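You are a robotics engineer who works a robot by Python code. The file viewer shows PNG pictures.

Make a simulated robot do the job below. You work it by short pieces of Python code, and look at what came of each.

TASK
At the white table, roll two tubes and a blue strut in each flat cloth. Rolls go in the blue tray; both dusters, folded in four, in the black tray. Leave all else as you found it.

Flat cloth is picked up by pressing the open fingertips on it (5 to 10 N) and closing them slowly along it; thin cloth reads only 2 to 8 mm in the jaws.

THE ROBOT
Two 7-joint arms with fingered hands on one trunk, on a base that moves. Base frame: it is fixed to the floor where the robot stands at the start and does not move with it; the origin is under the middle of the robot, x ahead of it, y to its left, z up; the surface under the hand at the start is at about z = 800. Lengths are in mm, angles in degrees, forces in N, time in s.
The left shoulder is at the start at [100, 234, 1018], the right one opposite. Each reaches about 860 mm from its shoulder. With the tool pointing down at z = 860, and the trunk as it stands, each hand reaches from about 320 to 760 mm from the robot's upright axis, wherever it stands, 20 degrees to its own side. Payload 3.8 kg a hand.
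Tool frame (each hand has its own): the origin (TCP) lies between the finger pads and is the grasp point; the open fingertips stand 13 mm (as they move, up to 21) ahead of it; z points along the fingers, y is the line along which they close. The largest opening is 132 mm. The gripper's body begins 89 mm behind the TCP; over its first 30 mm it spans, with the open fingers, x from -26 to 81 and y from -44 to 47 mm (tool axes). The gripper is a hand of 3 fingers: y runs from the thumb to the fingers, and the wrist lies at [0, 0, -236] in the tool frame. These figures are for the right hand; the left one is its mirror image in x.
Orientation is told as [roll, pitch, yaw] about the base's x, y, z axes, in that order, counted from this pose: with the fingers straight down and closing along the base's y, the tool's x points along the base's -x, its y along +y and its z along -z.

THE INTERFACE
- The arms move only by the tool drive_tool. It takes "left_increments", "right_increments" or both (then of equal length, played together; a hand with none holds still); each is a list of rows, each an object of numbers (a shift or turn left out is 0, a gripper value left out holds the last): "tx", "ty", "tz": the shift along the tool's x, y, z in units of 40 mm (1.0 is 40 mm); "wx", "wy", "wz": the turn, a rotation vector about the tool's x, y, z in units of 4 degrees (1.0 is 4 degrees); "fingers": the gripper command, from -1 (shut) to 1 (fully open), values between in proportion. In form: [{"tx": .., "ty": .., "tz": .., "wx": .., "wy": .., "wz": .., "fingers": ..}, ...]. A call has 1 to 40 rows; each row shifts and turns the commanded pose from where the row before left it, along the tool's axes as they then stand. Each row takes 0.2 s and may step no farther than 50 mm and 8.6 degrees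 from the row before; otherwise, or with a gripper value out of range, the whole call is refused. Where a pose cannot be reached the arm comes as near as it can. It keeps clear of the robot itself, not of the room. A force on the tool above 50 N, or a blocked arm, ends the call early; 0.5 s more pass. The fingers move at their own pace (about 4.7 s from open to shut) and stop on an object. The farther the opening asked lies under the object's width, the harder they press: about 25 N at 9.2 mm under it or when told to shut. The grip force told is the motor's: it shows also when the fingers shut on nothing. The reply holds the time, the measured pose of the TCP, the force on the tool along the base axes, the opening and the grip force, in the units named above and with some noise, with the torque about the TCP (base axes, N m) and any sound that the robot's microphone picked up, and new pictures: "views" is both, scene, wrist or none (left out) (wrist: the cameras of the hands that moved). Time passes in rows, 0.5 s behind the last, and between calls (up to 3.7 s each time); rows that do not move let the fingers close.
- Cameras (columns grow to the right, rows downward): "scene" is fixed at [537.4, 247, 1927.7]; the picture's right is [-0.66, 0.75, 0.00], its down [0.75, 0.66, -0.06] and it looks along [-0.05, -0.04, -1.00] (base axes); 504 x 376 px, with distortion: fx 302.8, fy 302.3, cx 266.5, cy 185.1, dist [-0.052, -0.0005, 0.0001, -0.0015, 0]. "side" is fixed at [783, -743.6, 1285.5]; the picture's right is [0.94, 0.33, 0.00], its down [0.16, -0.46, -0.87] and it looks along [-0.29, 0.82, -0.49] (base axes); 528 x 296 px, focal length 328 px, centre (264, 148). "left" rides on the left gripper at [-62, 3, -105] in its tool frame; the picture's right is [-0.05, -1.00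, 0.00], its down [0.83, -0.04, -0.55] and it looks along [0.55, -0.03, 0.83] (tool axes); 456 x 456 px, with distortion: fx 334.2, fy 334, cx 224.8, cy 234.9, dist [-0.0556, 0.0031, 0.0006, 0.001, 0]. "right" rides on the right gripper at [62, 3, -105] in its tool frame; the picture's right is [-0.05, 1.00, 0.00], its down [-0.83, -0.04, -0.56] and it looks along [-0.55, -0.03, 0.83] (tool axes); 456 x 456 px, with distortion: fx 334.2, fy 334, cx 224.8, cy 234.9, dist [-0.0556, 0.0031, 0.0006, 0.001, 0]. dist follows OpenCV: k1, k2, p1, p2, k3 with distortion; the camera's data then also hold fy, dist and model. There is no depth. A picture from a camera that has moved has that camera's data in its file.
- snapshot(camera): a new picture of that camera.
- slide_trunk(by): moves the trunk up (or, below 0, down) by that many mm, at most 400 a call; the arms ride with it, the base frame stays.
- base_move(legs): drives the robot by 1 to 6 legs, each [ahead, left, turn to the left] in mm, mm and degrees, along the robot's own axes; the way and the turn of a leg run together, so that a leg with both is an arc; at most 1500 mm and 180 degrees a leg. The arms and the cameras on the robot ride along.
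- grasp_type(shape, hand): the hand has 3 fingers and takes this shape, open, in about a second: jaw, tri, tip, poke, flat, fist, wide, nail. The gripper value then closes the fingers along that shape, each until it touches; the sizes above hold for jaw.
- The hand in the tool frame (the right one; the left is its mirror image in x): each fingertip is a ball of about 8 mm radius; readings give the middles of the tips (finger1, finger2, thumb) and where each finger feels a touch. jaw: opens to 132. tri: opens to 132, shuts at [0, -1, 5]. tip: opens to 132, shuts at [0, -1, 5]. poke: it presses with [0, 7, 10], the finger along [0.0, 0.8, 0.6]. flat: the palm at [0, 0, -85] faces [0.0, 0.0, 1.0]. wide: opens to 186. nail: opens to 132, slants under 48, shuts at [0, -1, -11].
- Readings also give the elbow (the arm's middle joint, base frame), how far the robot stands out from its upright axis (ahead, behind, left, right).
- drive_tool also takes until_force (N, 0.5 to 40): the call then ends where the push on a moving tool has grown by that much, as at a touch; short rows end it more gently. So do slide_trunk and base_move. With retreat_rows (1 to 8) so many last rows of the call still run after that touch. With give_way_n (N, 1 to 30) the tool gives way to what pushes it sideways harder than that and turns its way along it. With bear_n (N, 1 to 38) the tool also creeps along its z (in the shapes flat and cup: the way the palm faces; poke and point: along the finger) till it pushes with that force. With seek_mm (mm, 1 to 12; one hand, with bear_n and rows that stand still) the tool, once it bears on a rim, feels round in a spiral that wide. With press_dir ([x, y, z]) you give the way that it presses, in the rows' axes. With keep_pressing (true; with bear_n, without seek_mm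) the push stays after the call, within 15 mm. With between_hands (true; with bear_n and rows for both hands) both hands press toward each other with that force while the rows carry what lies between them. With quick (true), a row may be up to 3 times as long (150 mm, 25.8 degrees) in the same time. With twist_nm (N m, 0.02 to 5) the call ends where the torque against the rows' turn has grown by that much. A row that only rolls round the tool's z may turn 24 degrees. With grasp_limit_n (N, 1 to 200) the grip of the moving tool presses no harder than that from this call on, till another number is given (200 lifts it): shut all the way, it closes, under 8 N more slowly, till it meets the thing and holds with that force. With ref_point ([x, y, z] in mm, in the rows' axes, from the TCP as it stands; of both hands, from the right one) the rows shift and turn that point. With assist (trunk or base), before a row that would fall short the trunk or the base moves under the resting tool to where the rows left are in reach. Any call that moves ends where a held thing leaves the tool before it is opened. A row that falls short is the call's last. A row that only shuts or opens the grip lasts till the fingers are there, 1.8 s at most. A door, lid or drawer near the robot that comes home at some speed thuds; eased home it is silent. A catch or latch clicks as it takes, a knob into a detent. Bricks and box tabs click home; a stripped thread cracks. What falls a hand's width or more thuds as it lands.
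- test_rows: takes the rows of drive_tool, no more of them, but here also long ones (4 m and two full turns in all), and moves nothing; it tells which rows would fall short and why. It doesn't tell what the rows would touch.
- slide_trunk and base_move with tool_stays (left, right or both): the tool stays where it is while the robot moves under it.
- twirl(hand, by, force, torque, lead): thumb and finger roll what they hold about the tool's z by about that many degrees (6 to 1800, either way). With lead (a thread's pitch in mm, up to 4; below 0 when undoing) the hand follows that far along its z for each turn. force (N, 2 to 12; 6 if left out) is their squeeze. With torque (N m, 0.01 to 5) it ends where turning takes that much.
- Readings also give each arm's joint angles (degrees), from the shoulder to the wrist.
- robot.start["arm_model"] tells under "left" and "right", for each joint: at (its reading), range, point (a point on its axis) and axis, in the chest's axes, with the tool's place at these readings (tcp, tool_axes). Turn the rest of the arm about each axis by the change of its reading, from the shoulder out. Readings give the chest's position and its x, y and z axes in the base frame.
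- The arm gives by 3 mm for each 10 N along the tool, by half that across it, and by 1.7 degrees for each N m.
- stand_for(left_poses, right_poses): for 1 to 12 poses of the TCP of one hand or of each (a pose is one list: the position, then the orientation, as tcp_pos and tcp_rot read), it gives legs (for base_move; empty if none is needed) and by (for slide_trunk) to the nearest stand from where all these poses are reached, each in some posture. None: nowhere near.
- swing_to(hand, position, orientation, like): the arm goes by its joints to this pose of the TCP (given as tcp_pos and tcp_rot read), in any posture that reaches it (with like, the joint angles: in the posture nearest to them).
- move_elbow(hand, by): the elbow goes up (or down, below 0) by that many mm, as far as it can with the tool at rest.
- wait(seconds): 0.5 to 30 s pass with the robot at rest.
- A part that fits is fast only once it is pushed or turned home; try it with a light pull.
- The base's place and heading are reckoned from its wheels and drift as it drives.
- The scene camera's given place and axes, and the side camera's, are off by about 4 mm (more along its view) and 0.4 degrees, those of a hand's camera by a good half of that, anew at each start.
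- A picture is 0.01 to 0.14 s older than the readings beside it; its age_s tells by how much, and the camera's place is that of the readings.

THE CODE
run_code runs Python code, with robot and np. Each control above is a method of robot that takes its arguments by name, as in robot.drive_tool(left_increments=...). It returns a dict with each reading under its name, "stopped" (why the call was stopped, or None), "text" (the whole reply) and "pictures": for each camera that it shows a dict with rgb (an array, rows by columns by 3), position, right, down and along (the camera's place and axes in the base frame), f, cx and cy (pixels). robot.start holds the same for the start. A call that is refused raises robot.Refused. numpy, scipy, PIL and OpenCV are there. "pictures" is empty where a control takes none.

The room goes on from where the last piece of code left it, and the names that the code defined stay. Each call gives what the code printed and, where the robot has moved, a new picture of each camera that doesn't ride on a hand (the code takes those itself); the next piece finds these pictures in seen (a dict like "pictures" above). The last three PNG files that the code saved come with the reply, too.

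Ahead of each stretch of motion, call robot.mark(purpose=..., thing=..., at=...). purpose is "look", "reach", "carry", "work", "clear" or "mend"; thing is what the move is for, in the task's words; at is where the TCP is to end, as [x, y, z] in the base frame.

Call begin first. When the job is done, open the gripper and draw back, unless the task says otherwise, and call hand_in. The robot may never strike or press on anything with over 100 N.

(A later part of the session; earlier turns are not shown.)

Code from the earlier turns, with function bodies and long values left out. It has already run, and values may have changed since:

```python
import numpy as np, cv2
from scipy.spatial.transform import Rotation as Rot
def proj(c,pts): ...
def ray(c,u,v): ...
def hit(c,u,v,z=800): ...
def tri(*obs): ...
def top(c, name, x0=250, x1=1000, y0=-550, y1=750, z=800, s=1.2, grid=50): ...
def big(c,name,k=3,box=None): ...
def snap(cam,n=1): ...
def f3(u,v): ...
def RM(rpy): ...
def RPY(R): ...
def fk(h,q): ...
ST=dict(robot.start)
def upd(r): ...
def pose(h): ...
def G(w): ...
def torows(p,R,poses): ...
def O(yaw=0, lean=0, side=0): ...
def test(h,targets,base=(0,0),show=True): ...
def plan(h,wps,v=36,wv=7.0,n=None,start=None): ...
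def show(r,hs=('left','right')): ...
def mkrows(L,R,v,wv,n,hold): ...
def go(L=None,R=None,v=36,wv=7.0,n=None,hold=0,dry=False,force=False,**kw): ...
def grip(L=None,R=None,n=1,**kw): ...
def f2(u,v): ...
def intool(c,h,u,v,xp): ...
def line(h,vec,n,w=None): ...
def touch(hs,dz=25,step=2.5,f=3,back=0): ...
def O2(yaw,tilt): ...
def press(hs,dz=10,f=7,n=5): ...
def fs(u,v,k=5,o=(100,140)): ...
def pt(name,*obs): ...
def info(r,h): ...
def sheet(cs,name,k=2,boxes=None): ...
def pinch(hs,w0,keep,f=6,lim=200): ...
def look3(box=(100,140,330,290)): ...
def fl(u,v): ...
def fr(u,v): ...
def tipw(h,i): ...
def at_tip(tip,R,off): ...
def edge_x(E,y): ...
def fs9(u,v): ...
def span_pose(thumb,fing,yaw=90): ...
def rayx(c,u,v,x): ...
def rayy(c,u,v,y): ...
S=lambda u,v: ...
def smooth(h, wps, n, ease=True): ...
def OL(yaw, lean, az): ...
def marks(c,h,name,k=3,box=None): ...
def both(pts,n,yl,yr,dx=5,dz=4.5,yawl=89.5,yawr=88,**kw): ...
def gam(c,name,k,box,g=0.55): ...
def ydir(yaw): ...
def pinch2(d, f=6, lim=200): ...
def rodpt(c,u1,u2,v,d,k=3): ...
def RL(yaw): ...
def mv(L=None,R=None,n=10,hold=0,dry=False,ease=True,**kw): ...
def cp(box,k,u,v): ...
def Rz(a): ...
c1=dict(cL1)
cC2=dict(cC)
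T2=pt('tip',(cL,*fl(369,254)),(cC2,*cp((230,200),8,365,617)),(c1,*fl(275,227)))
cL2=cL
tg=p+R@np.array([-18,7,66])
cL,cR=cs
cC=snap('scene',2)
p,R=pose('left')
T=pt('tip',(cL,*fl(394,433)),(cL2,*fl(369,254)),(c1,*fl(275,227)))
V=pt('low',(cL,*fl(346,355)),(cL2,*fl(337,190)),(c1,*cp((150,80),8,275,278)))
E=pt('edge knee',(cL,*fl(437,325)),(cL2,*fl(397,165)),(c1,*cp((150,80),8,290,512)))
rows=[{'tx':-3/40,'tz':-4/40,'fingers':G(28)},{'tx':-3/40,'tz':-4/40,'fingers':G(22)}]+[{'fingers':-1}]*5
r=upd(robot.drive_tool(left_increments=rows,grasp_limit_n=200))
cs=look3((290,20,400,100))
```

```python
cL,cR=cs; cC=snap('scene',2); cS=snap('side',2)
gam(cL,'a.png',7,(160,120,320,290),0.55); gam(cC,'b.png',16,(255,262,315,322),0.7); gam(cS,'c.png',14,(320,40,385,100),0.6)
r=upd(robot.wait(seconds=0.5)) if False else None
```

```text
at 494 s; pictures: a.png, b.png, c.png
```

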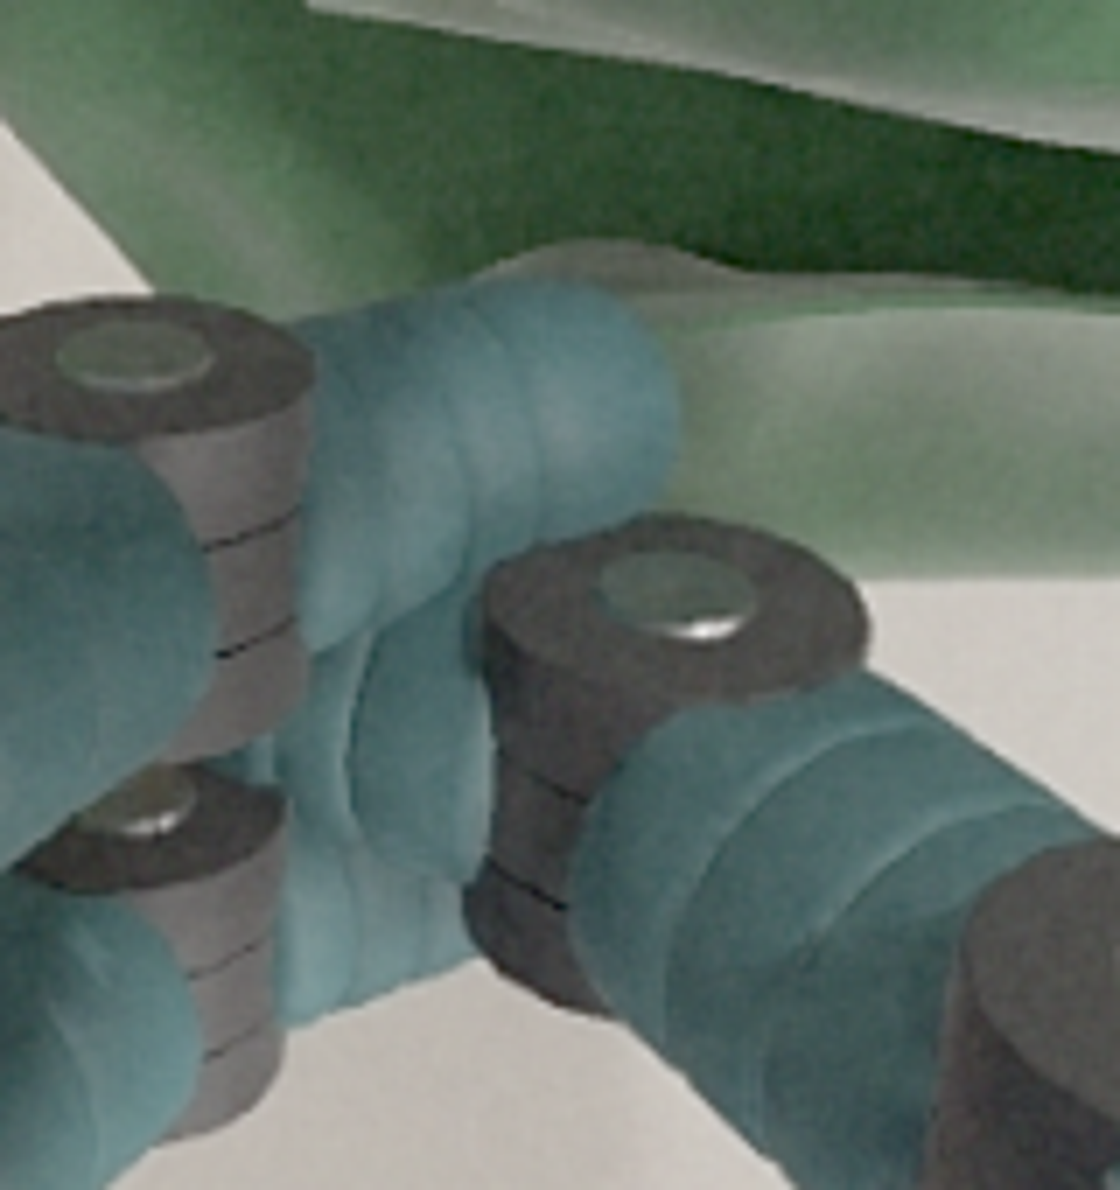

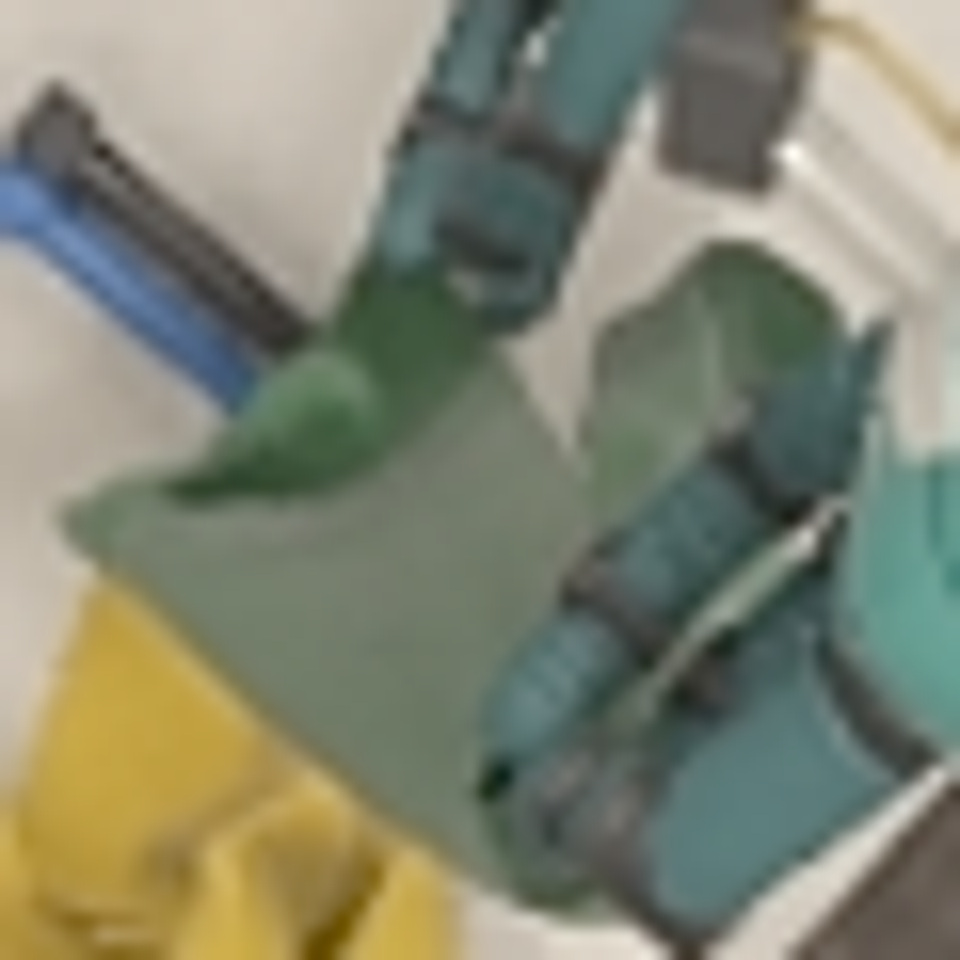

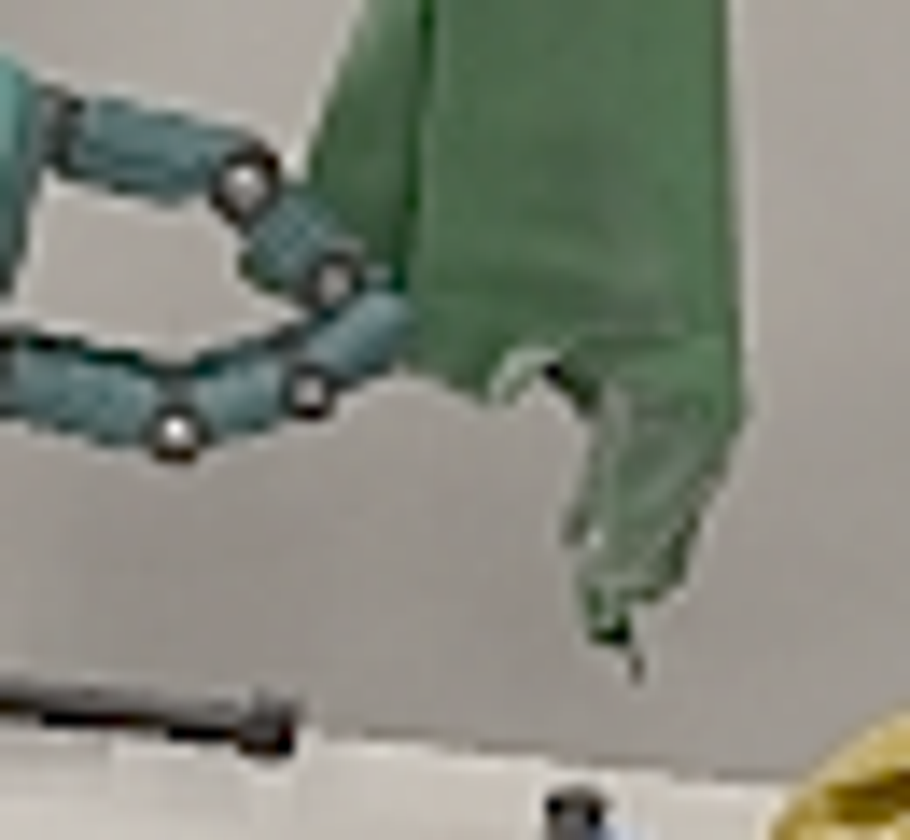

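```python
robot.mark(purpose="mend",thing="free corner of the green cloth",at=[685,452,972])
grip(L=34,n=7)
cs=look3((290,20,400,100)); cL,cR=cs
gam(snap('scene',2),'b.png',16,(255,262,315,322),0.7)
```

```text
left p [662.5, 446.0, 973.5] rot [-78.3, -0.1, 105.2] F [0.1, 0.2, -0.2] w 34.0 gf 0.2 q [148, 28, -104, 105, -136, 103, 124]
  > left joints allow a turn about the tool's z of: [310.0, -60.0]
at 497 s; pictures: scene, side, a.png, c.png, b.png
```

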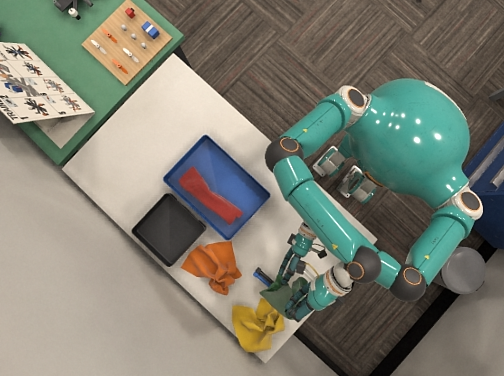

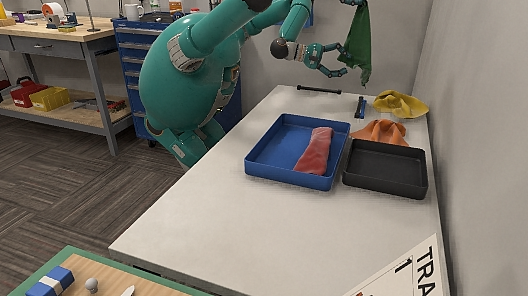

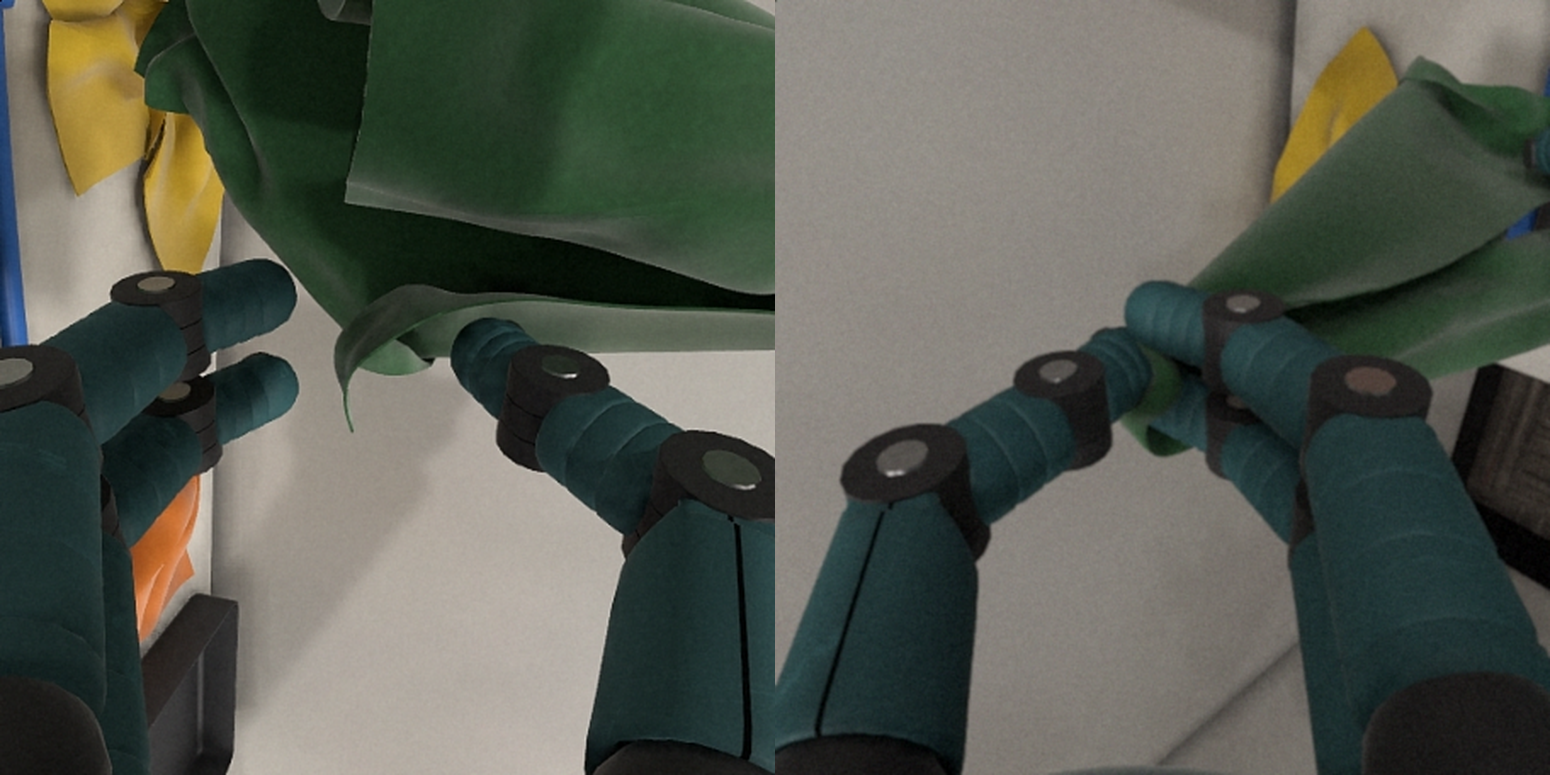

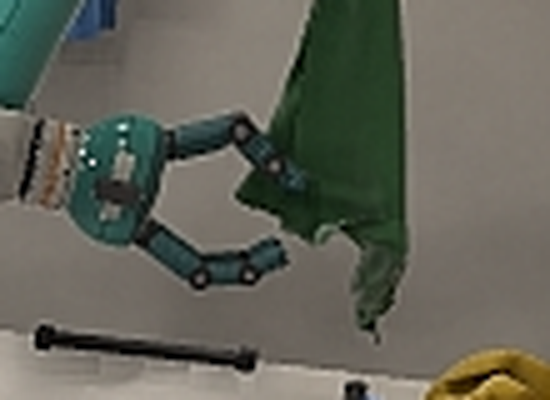

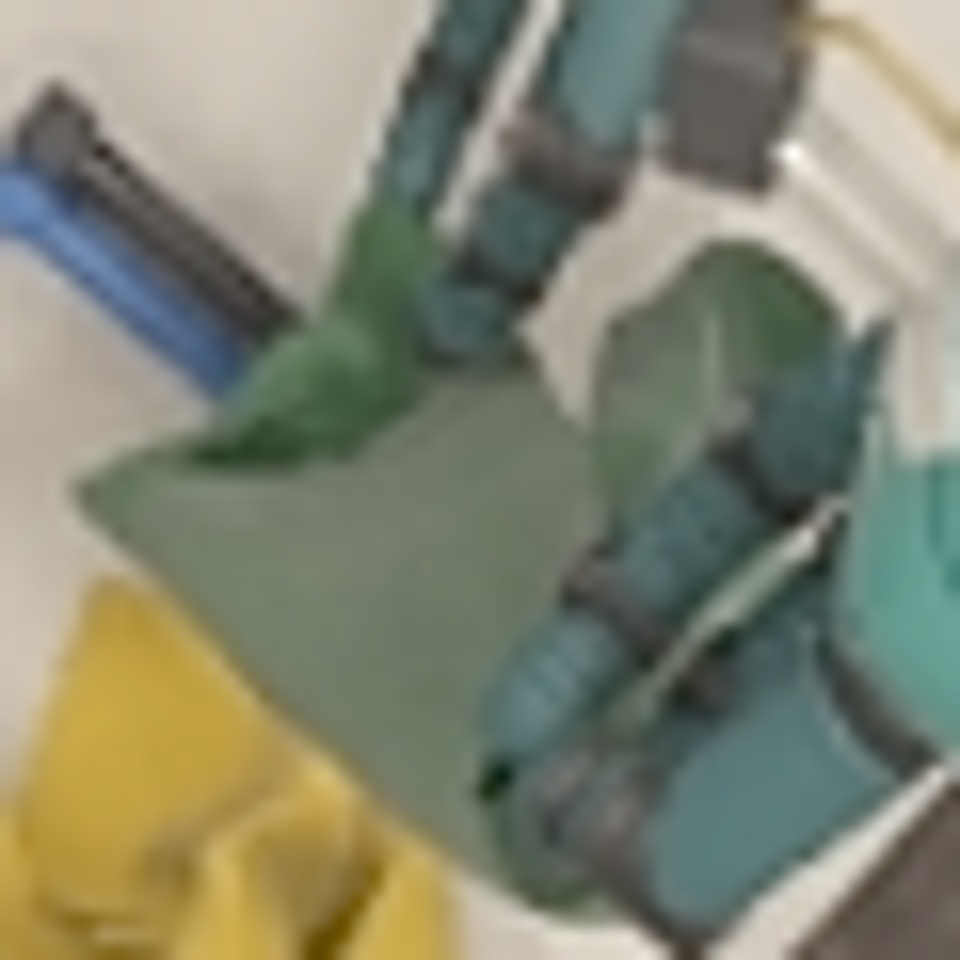

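```python
p,R=pose('left'); cL2=cL
mv(L=[(p+R@np.array([4,5,22]),R,28)],n=4)
cs=look3((290,20,400,100)); cL,cR=cs
gam(snap('scene',2),'b.png',16,(255,262,315,322),0.7)
```

```text
left p [683.1, 447.4, 964.3] rot [-78.3, -0.1, 105.2] F [0.0, 0.3, 0.4] w 27.7 gf 0.0 q [146, 28, -106, 101, -138, 100, 123]
  > left joints allow a turn about the tool's z of: [310.0, -70.0]
at 498 s; pictures: scene, side, a.png, c.png, b.png
```

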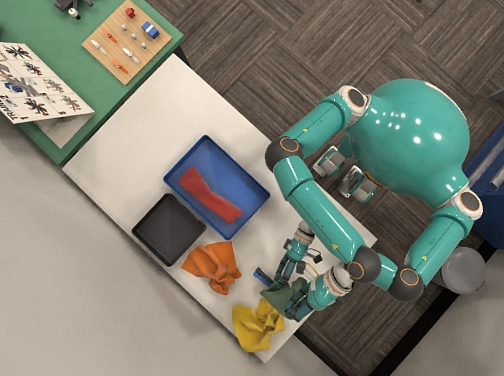

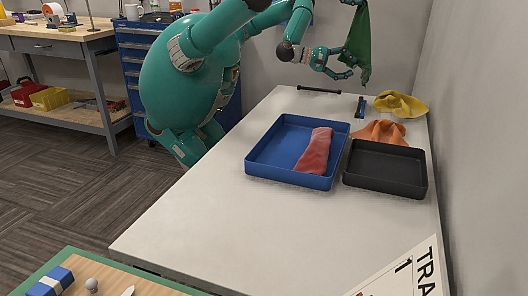

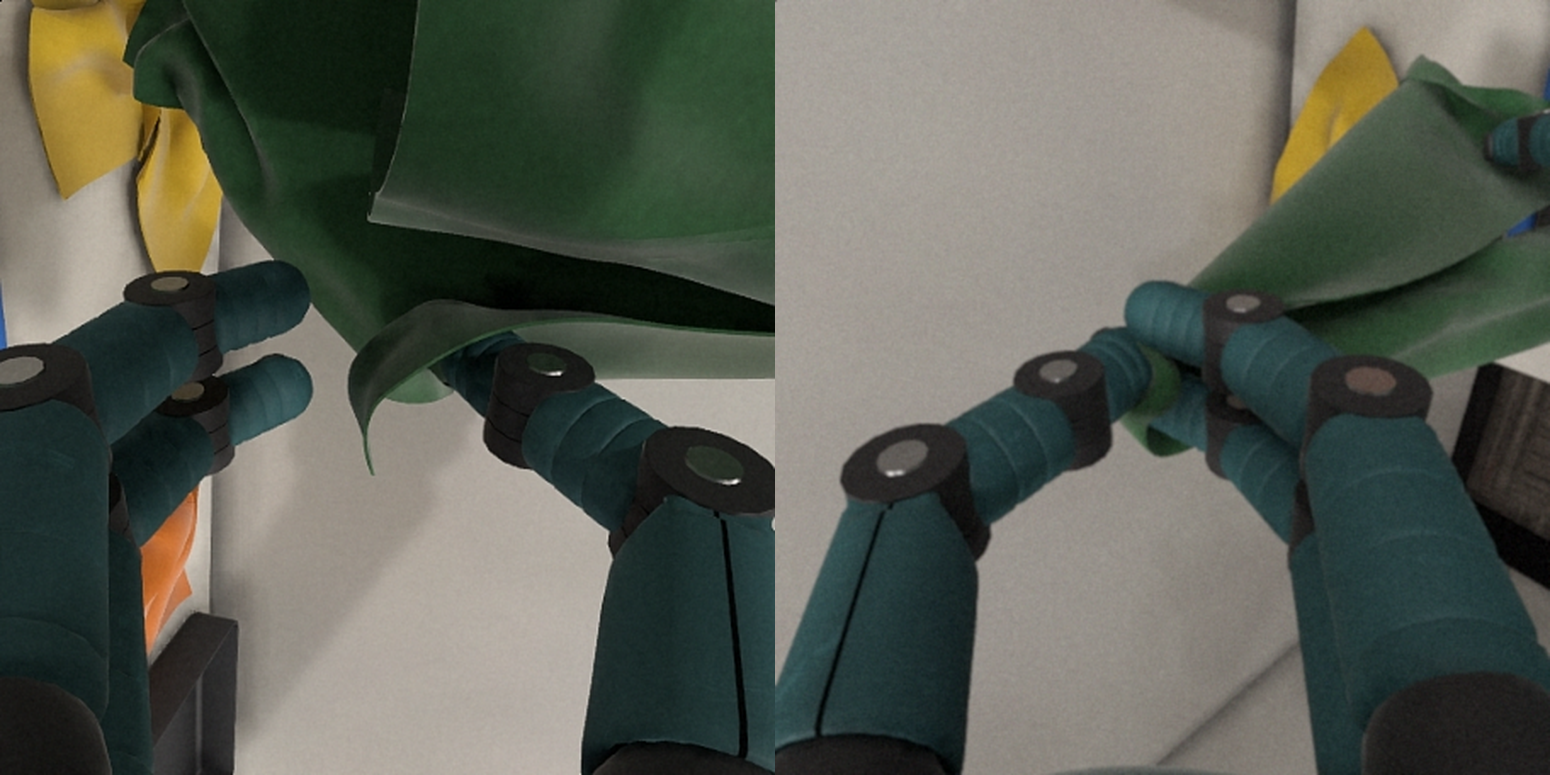

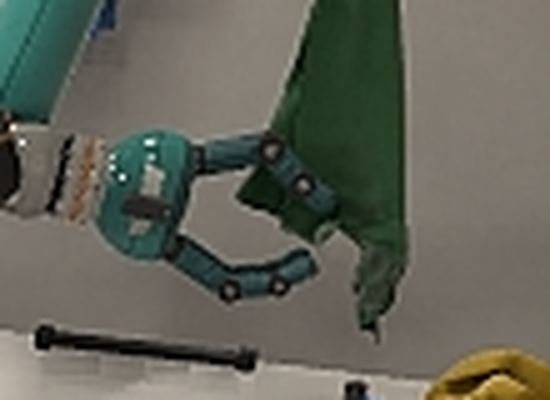

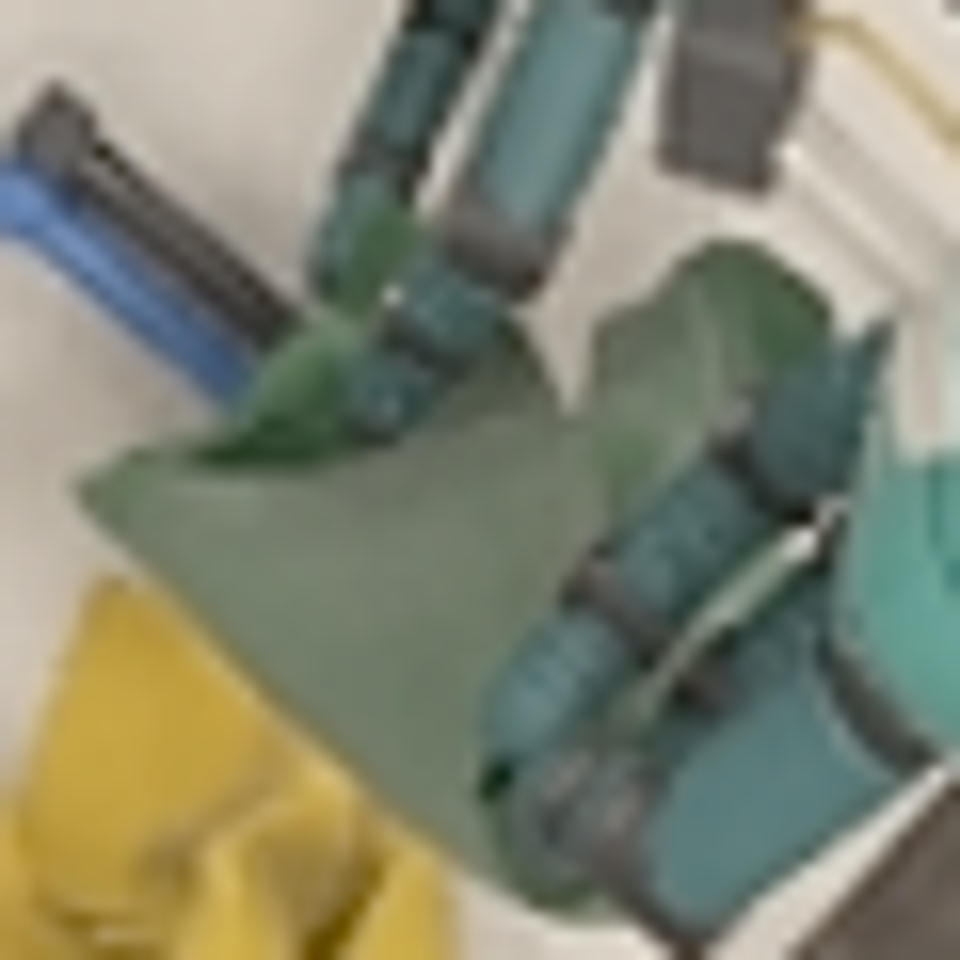

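```python
r=upd(robot.drive_tool(left_increments=[{'fingers':-1,'tx':-1/40}]*2+[{'fingers':-1}]*5,grasp_limit_n=200)); show(r,['left']); info(r,'left')
cs=look3((290,20,400,100)); cL,cR=cs
gam(snap('scene',2),'b.png',16,(255,262,315,322),0.7)
```

```text
left p [683.3, 449.4, 964.3] rot [-78.3, -0.1, 105.2] F [-0.2, -0.1, 0.6] w 0.0 gf 17.6 q [146, 28, -106, 102, -138, 100, 123]
  > left joints allow a turn about the tool's z of: [310.0, -70.0]
   tips [[-11.7, 6.3, 7.0], [11.8, 5.5, 7.3], [-0.4, -5.8, 6.3]] touch None t 500.3
at 502 s; pictures: scene, side, a.png, c.png, b.png
```

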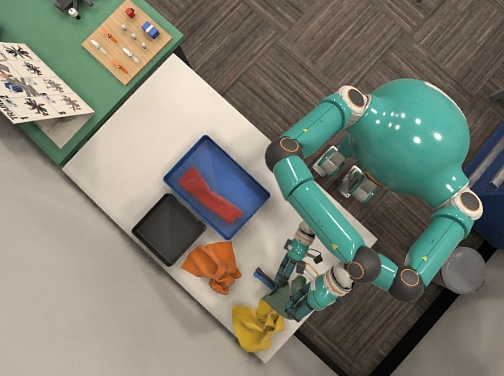

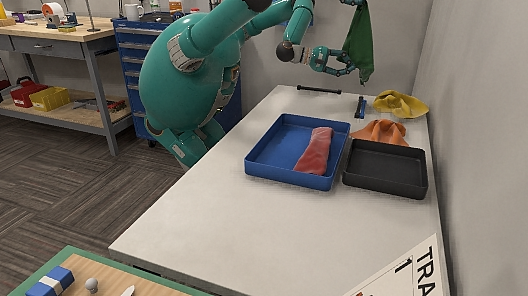

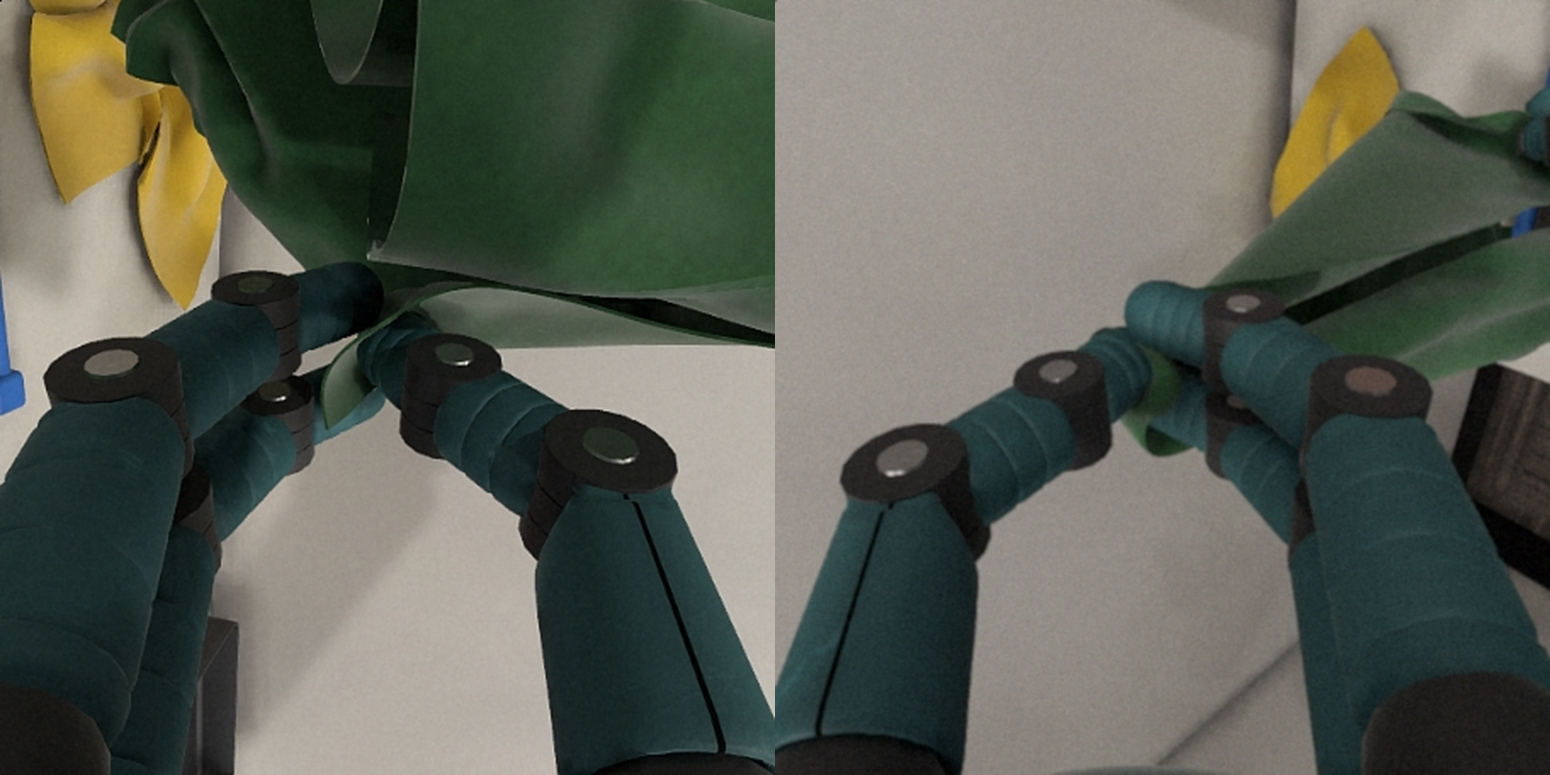

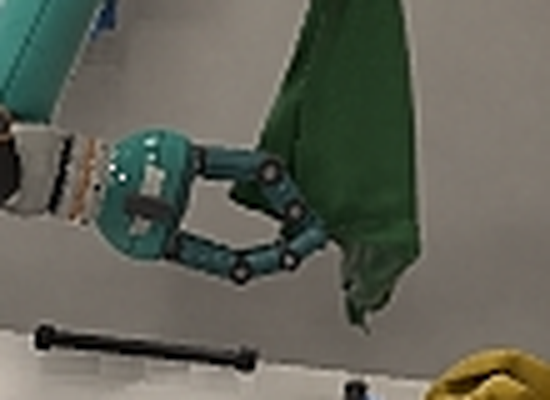

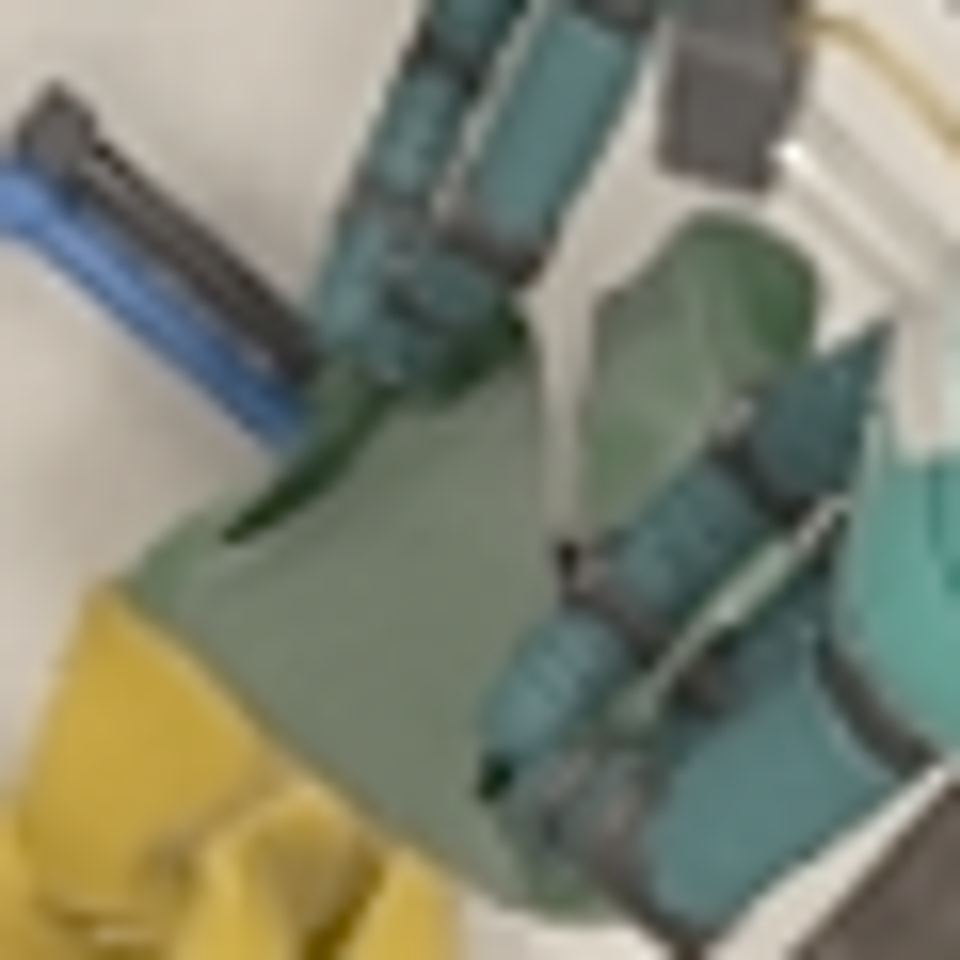

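```python
def play(h,rows):
    p,R=pose(h); out=[]
    for d in rows:
        p=p+R@np.array([d.get('tx',0),d.get('ty',0),d.get('tz',0)])*40
        R=R@Rot.from_rotvec(np.radians(np.array([d.get('wx',0),d.get('wy',0),d.get('wz',0)])*4)).as_matrix(); out.append((p,R))
    return out
def gaps(L,R_,n):
    a=play('left',smooth('left',L,n,True)); b=play('right',smooth('right',R_,n,True))
    t=np.linspace(0,236,13)
    for (p,P),(q,Q) in zip(a,b):
        A=p-np.outer(t,P[:,2]); B=q-np.outer(t,Q[:,2])
        print(p.round(),q.round(),'tcp gap',np.linalg.norm(p-q).round(),'axis gap',np.linalg.norm(A[:,None]-B[None],axis=-1).min().round())
Lp=[((650,490,1000),Rz(0)@O(90,68)),((615,520,1090),O(90,55,-15)),((600,510,1200),O(90,45,-25))]
Rp=[((690,420,1180),O(89,52)),((680,375,1150),O(89,52)),((650,360,1105),O(89,52,8))]
gaps(Lp,Rp,16); mv(L=Lp,R=Rp,n=16,dry=True)
```

```text
[677. 457. 969.] [ 683.  468. 1185.] tcp gap 216.0 axis gap 212.0
[670. 467. 976.] [ 685.  460. 1184.] tcp gap 209.0 axis gap 205.0
[662. 477. 984.] [ 687.  450. 1184.] tcp gap 203.0 axis gap 199.0
[653. 487. 995.] [ 689.  440. 1183.] tcp gap 197.0 axis gap 193.0
[ 645.  495. 1008.] [ 690.  429. 1181.] tcp gap 190.0 axis gap 189.0
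[ 637.  503. 1025.] [ 690.  418. 1180.] tcp gap 185.0 axis gap 184.0
[ 629.  511. 1044.] [ 689.  406. 1175.] tcp gap 179.0 axis gap 179.0
[ 622.  517. 1065.] [ 687.  394. 1168.] tcp gap 174.0 axis gap 174.0
[ 616.  520. 1085.] [ 684.  383. 1160.] tcp gap 170.0 axis gap 170.0
[ 612.  520. 1105.] [ 680.  376. 1151.] tcp gap 166.0 axis gap 164.0
[ 608.  520. 1125.] [ 676.  371. 1143.] tcp gap 165.0 axis gap 160.0
[ 605.  519. 1143.] [ 671.  366. 1134.] tcp gap 166.0 axis gap 158.0
[ 603.  517. 1161.] [ 665.  363. 1126.] tcp gap 170.0 axis gap 158.0
[ 601.  515. 1176.] [ 660.  361. 1118.] tcp gap 175.0 axis gap 159.0
[ 600.  512. 1189.] [ 654.  360. 1111.] tcp gap 180.0 axis gap 161.0
[ 600.  510. 1200.] [ 650.  360. 1105.] tcp gap 184.0 axis gap 164.0
16 [(22.5, 5.0), (14.3, 1.6)] every row is in reach
at 507 s; pictures: scene, side
```

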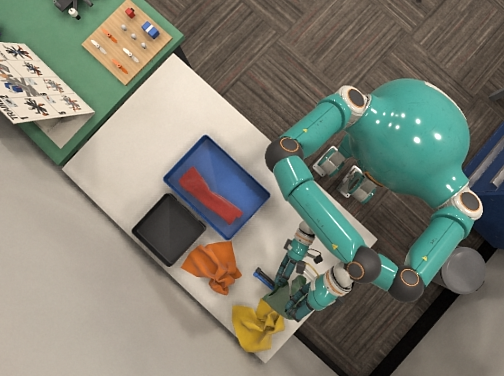

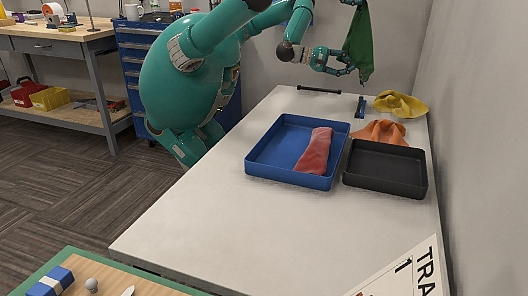

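```python
Lp=[((632,444,988),Rz(10)@O(90,72)),((588,462,1030),O(90,62,-5)),((570,505,1110),O(90,52,-15)),((585,515,1200),O(90,45,-25))]
Rp=[((692,458,1185),O(89,52)),((690,405,1175),O(89,52)),((668,368,1140),O(89,52)),((640,360,1105),O(89,52,8))]
gaps(Lp,Rp,18); mv(L=Lp,R=Rp,n=18,dry=True)
```

```text
[674. 447. 967.] [ 685.  470. 1185.] tcp gap 219.0 axis gap 217.0
[662. 445. 972.] [ 690.  464. 1185.] tcp gap 216.0 axis gap 214.0
[649. 444. 978.] [ 692.  457. 1185.] tcp gap 212.0 axis gap 211.0
[635. 444. 986.] [ 692.  448. 1184.] tcp gap 206.0 axis gap 206.0
[620. 445. 996.] [ 692.  437. 1183.] tcp gap 200.0 axis gap 200.0
[ 605.  451. 1008.] [ 691.  426. 1181.] tcp gap 195.0 axis gap 195.0
[ 592.  458. 1023.] [ 691.  414. 1178.] tcp gap 189.0 axis gap 189.0
[ 585.  466. 1038.] [ 690.  404. 1175.] tcp gap 183.0 axis gap 183.0
[ 579.  477. 1056.] [ 687.  394. 1169.] tcp gap 178.0 axis gap 177.0
[ 574.  489. 1074.] [ 683.  384. 1162.] tcp gap 175.0 axis gap 172.0
[ 571.  499. 1093.] [ 677.  376. 1153.] tcp gap 173.0 axis gap 167.0
[ 570.  505. 1111.] [ 671.  370. 1144.] tcp gap 172.0 axis gap 161.0
[ 571.  508. 1129.] [ 666.  367. 1137.] tcp gap 171.0 axis gap 156.0
[ 573.  511. 1147.] [ 660.  364. 1129.] tcp gap 172.0 axis gap 155.0
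[ 575.  513. 1163.] [ 654.  362. 1122.] tcp gap 175.0 axis gap 156.0
[ 578.  514. 1177.] [ 649.  361. 1115.] tcp gap 180.0 axis gap 159.0
[ 582.  515. 1190.] [ 644.  360. 1110.] tcp gap 185.0 axis gap 164.0
[ 585.  515. 1200.] [ 640.  360. 1105.] tcp gap 190.0 axis gap 169.0
18 [(22.4, 4.9), (13.2, 1.8)] every row is in reach
at 511 s; pictures: scene, side
```

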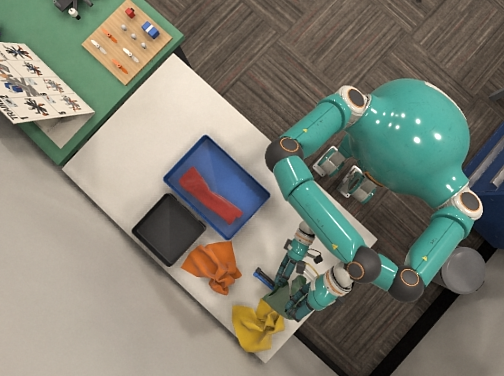

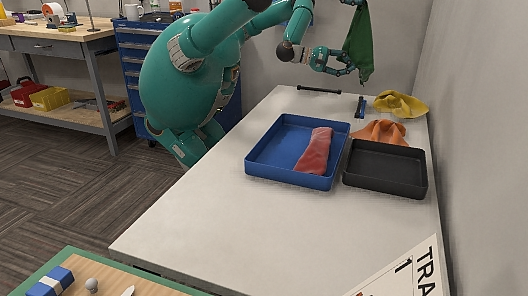

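```python
robot.mark(purpose="mend",thing="green cloth, hung from its true corner",at=[585,515,1200])
mv(L=Lp,R=Rp,n=18); info(ST,'left'); info(ST,'right')
cs=look3((260,0,420,130))
```

```text
left p [585.4, 514.4, 1200.0] rot [-44.5, 25.1, 90.0] F [0.5, -1.4, -1.1] w 0.0 gf 25.6 q [152, 64, -62, 102, -90, 88, 87]
right p [638.6, 361.1, 1104.9] rot [-51.7, -9.2, 89.2] F [0.3, 1.6, 1.5] w 0.0 gf 24.8 q [140, 70, -66, 114, 73, -89, -98]
  > left joints allow a turn about the tool's z of: [260.0, -80.0]
  > right joints allow a turn about the tool's z of: [280.0, -70.0]
   tips [[-12.3, 4.6, 5.7], [12.0, 1.4, 5.3], [0.7, 1.4, 3.1]] touch [None, None, [-4.1, -26.3, 14.1]] t 515.4
   tips [[11.6, 3.3, 6.1], [-11.9, 3.2, 6.7], [-0.6, -5.9, 3.7]] touch [None, None, [-5.2, -57.8, 13.3]] t 515.4
at 517 s; pictures: scene, side, a.png, c.png
```

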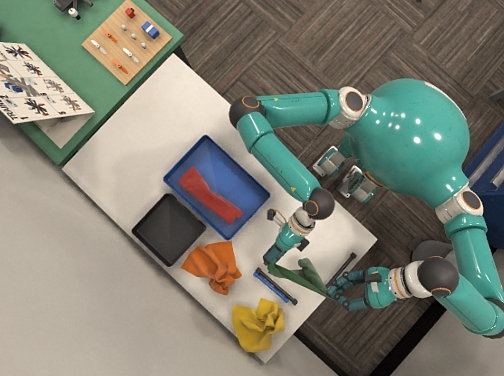

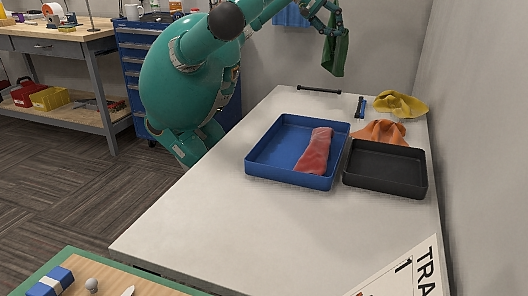

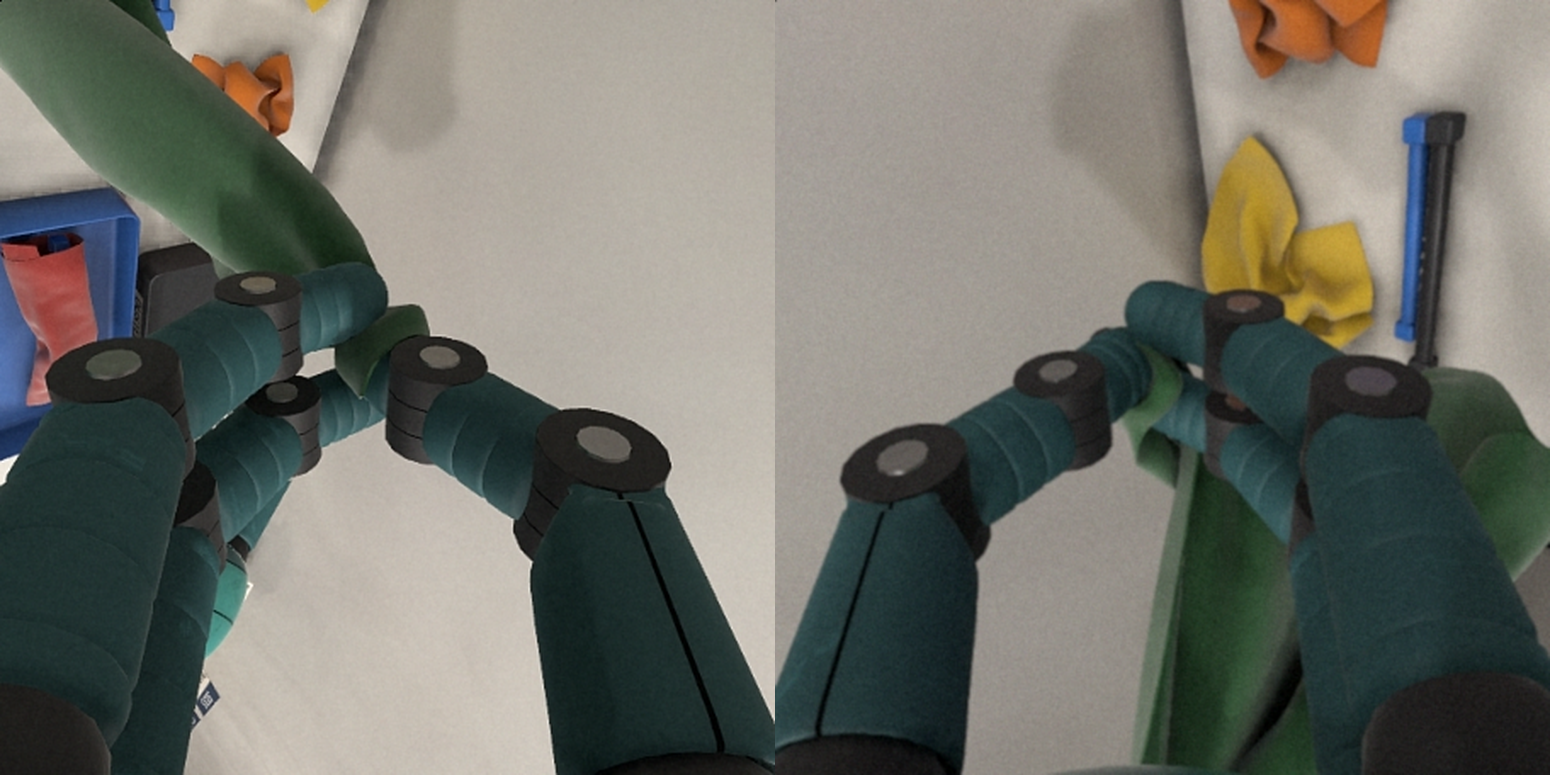

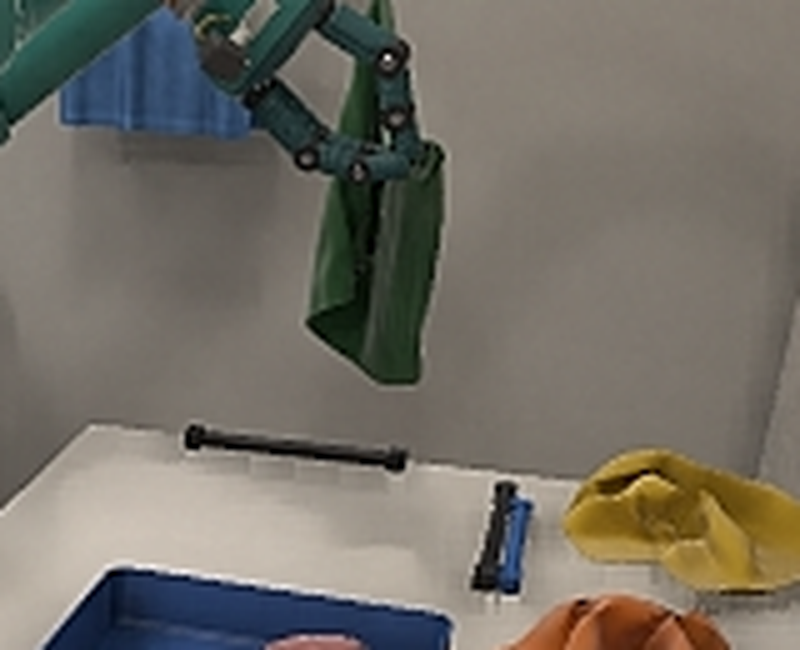

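```python
robot.mark(purpose="reach",thing="next corner of the green cloth",at=[560,380,1000])
p,R=pose('right')
rows=torows(p,R,[(p+[-1,4,2],R,30),(p+[-2,8,3],R,30),(p+[-2,10,2],R,30),(p+[-2,10,0],R,36),(p+[-2,10,0],R,36)])
r=upd(robot.drive_tool(right_increments=rows)); show(r,['right'])
mv(R=[((600,350,1085),O(89,45,18),40),((560,350,1000),O(89,25,55),40)],n=10)
info(ST,'left')
cs=look3((260,0,420,130)); cL,cR=cs
gam(snap('scene',2),'b.png',10,(270,235,360,325),0.7)
```

```text
right p [636.1, 370.5, 1104.7] rot [-51.6, -9.0, 89.1] F [0.8, -0.2, 0.4] w 36.1 gf 0.0 q [142, 68, -67, 114, 73, -89, -97]
  > right joints allow a turn about the tool's z of: [280.0, -70.0]
right p [560.7, 350.1, 1000.7] rot [-24.2, -55.4, 88.7] F [0.6, 0.7, 0.7] w 40.3 gf 0.2 q [106, 100, -56, 128, 114, -36, -111]
  > right joints allow a turn about the tool's z of: [290.0, -60.0]
   tips [[-12.3, 4.6, 5.7], [12.0, 1.4, 5.3], [0.7, 1.4, 3.1]] touch [None, None, [-4.1, -26.3, 14.1]] t 521.3
at 523 s; pictures: scene, side, a.png, c.png, b.png
```

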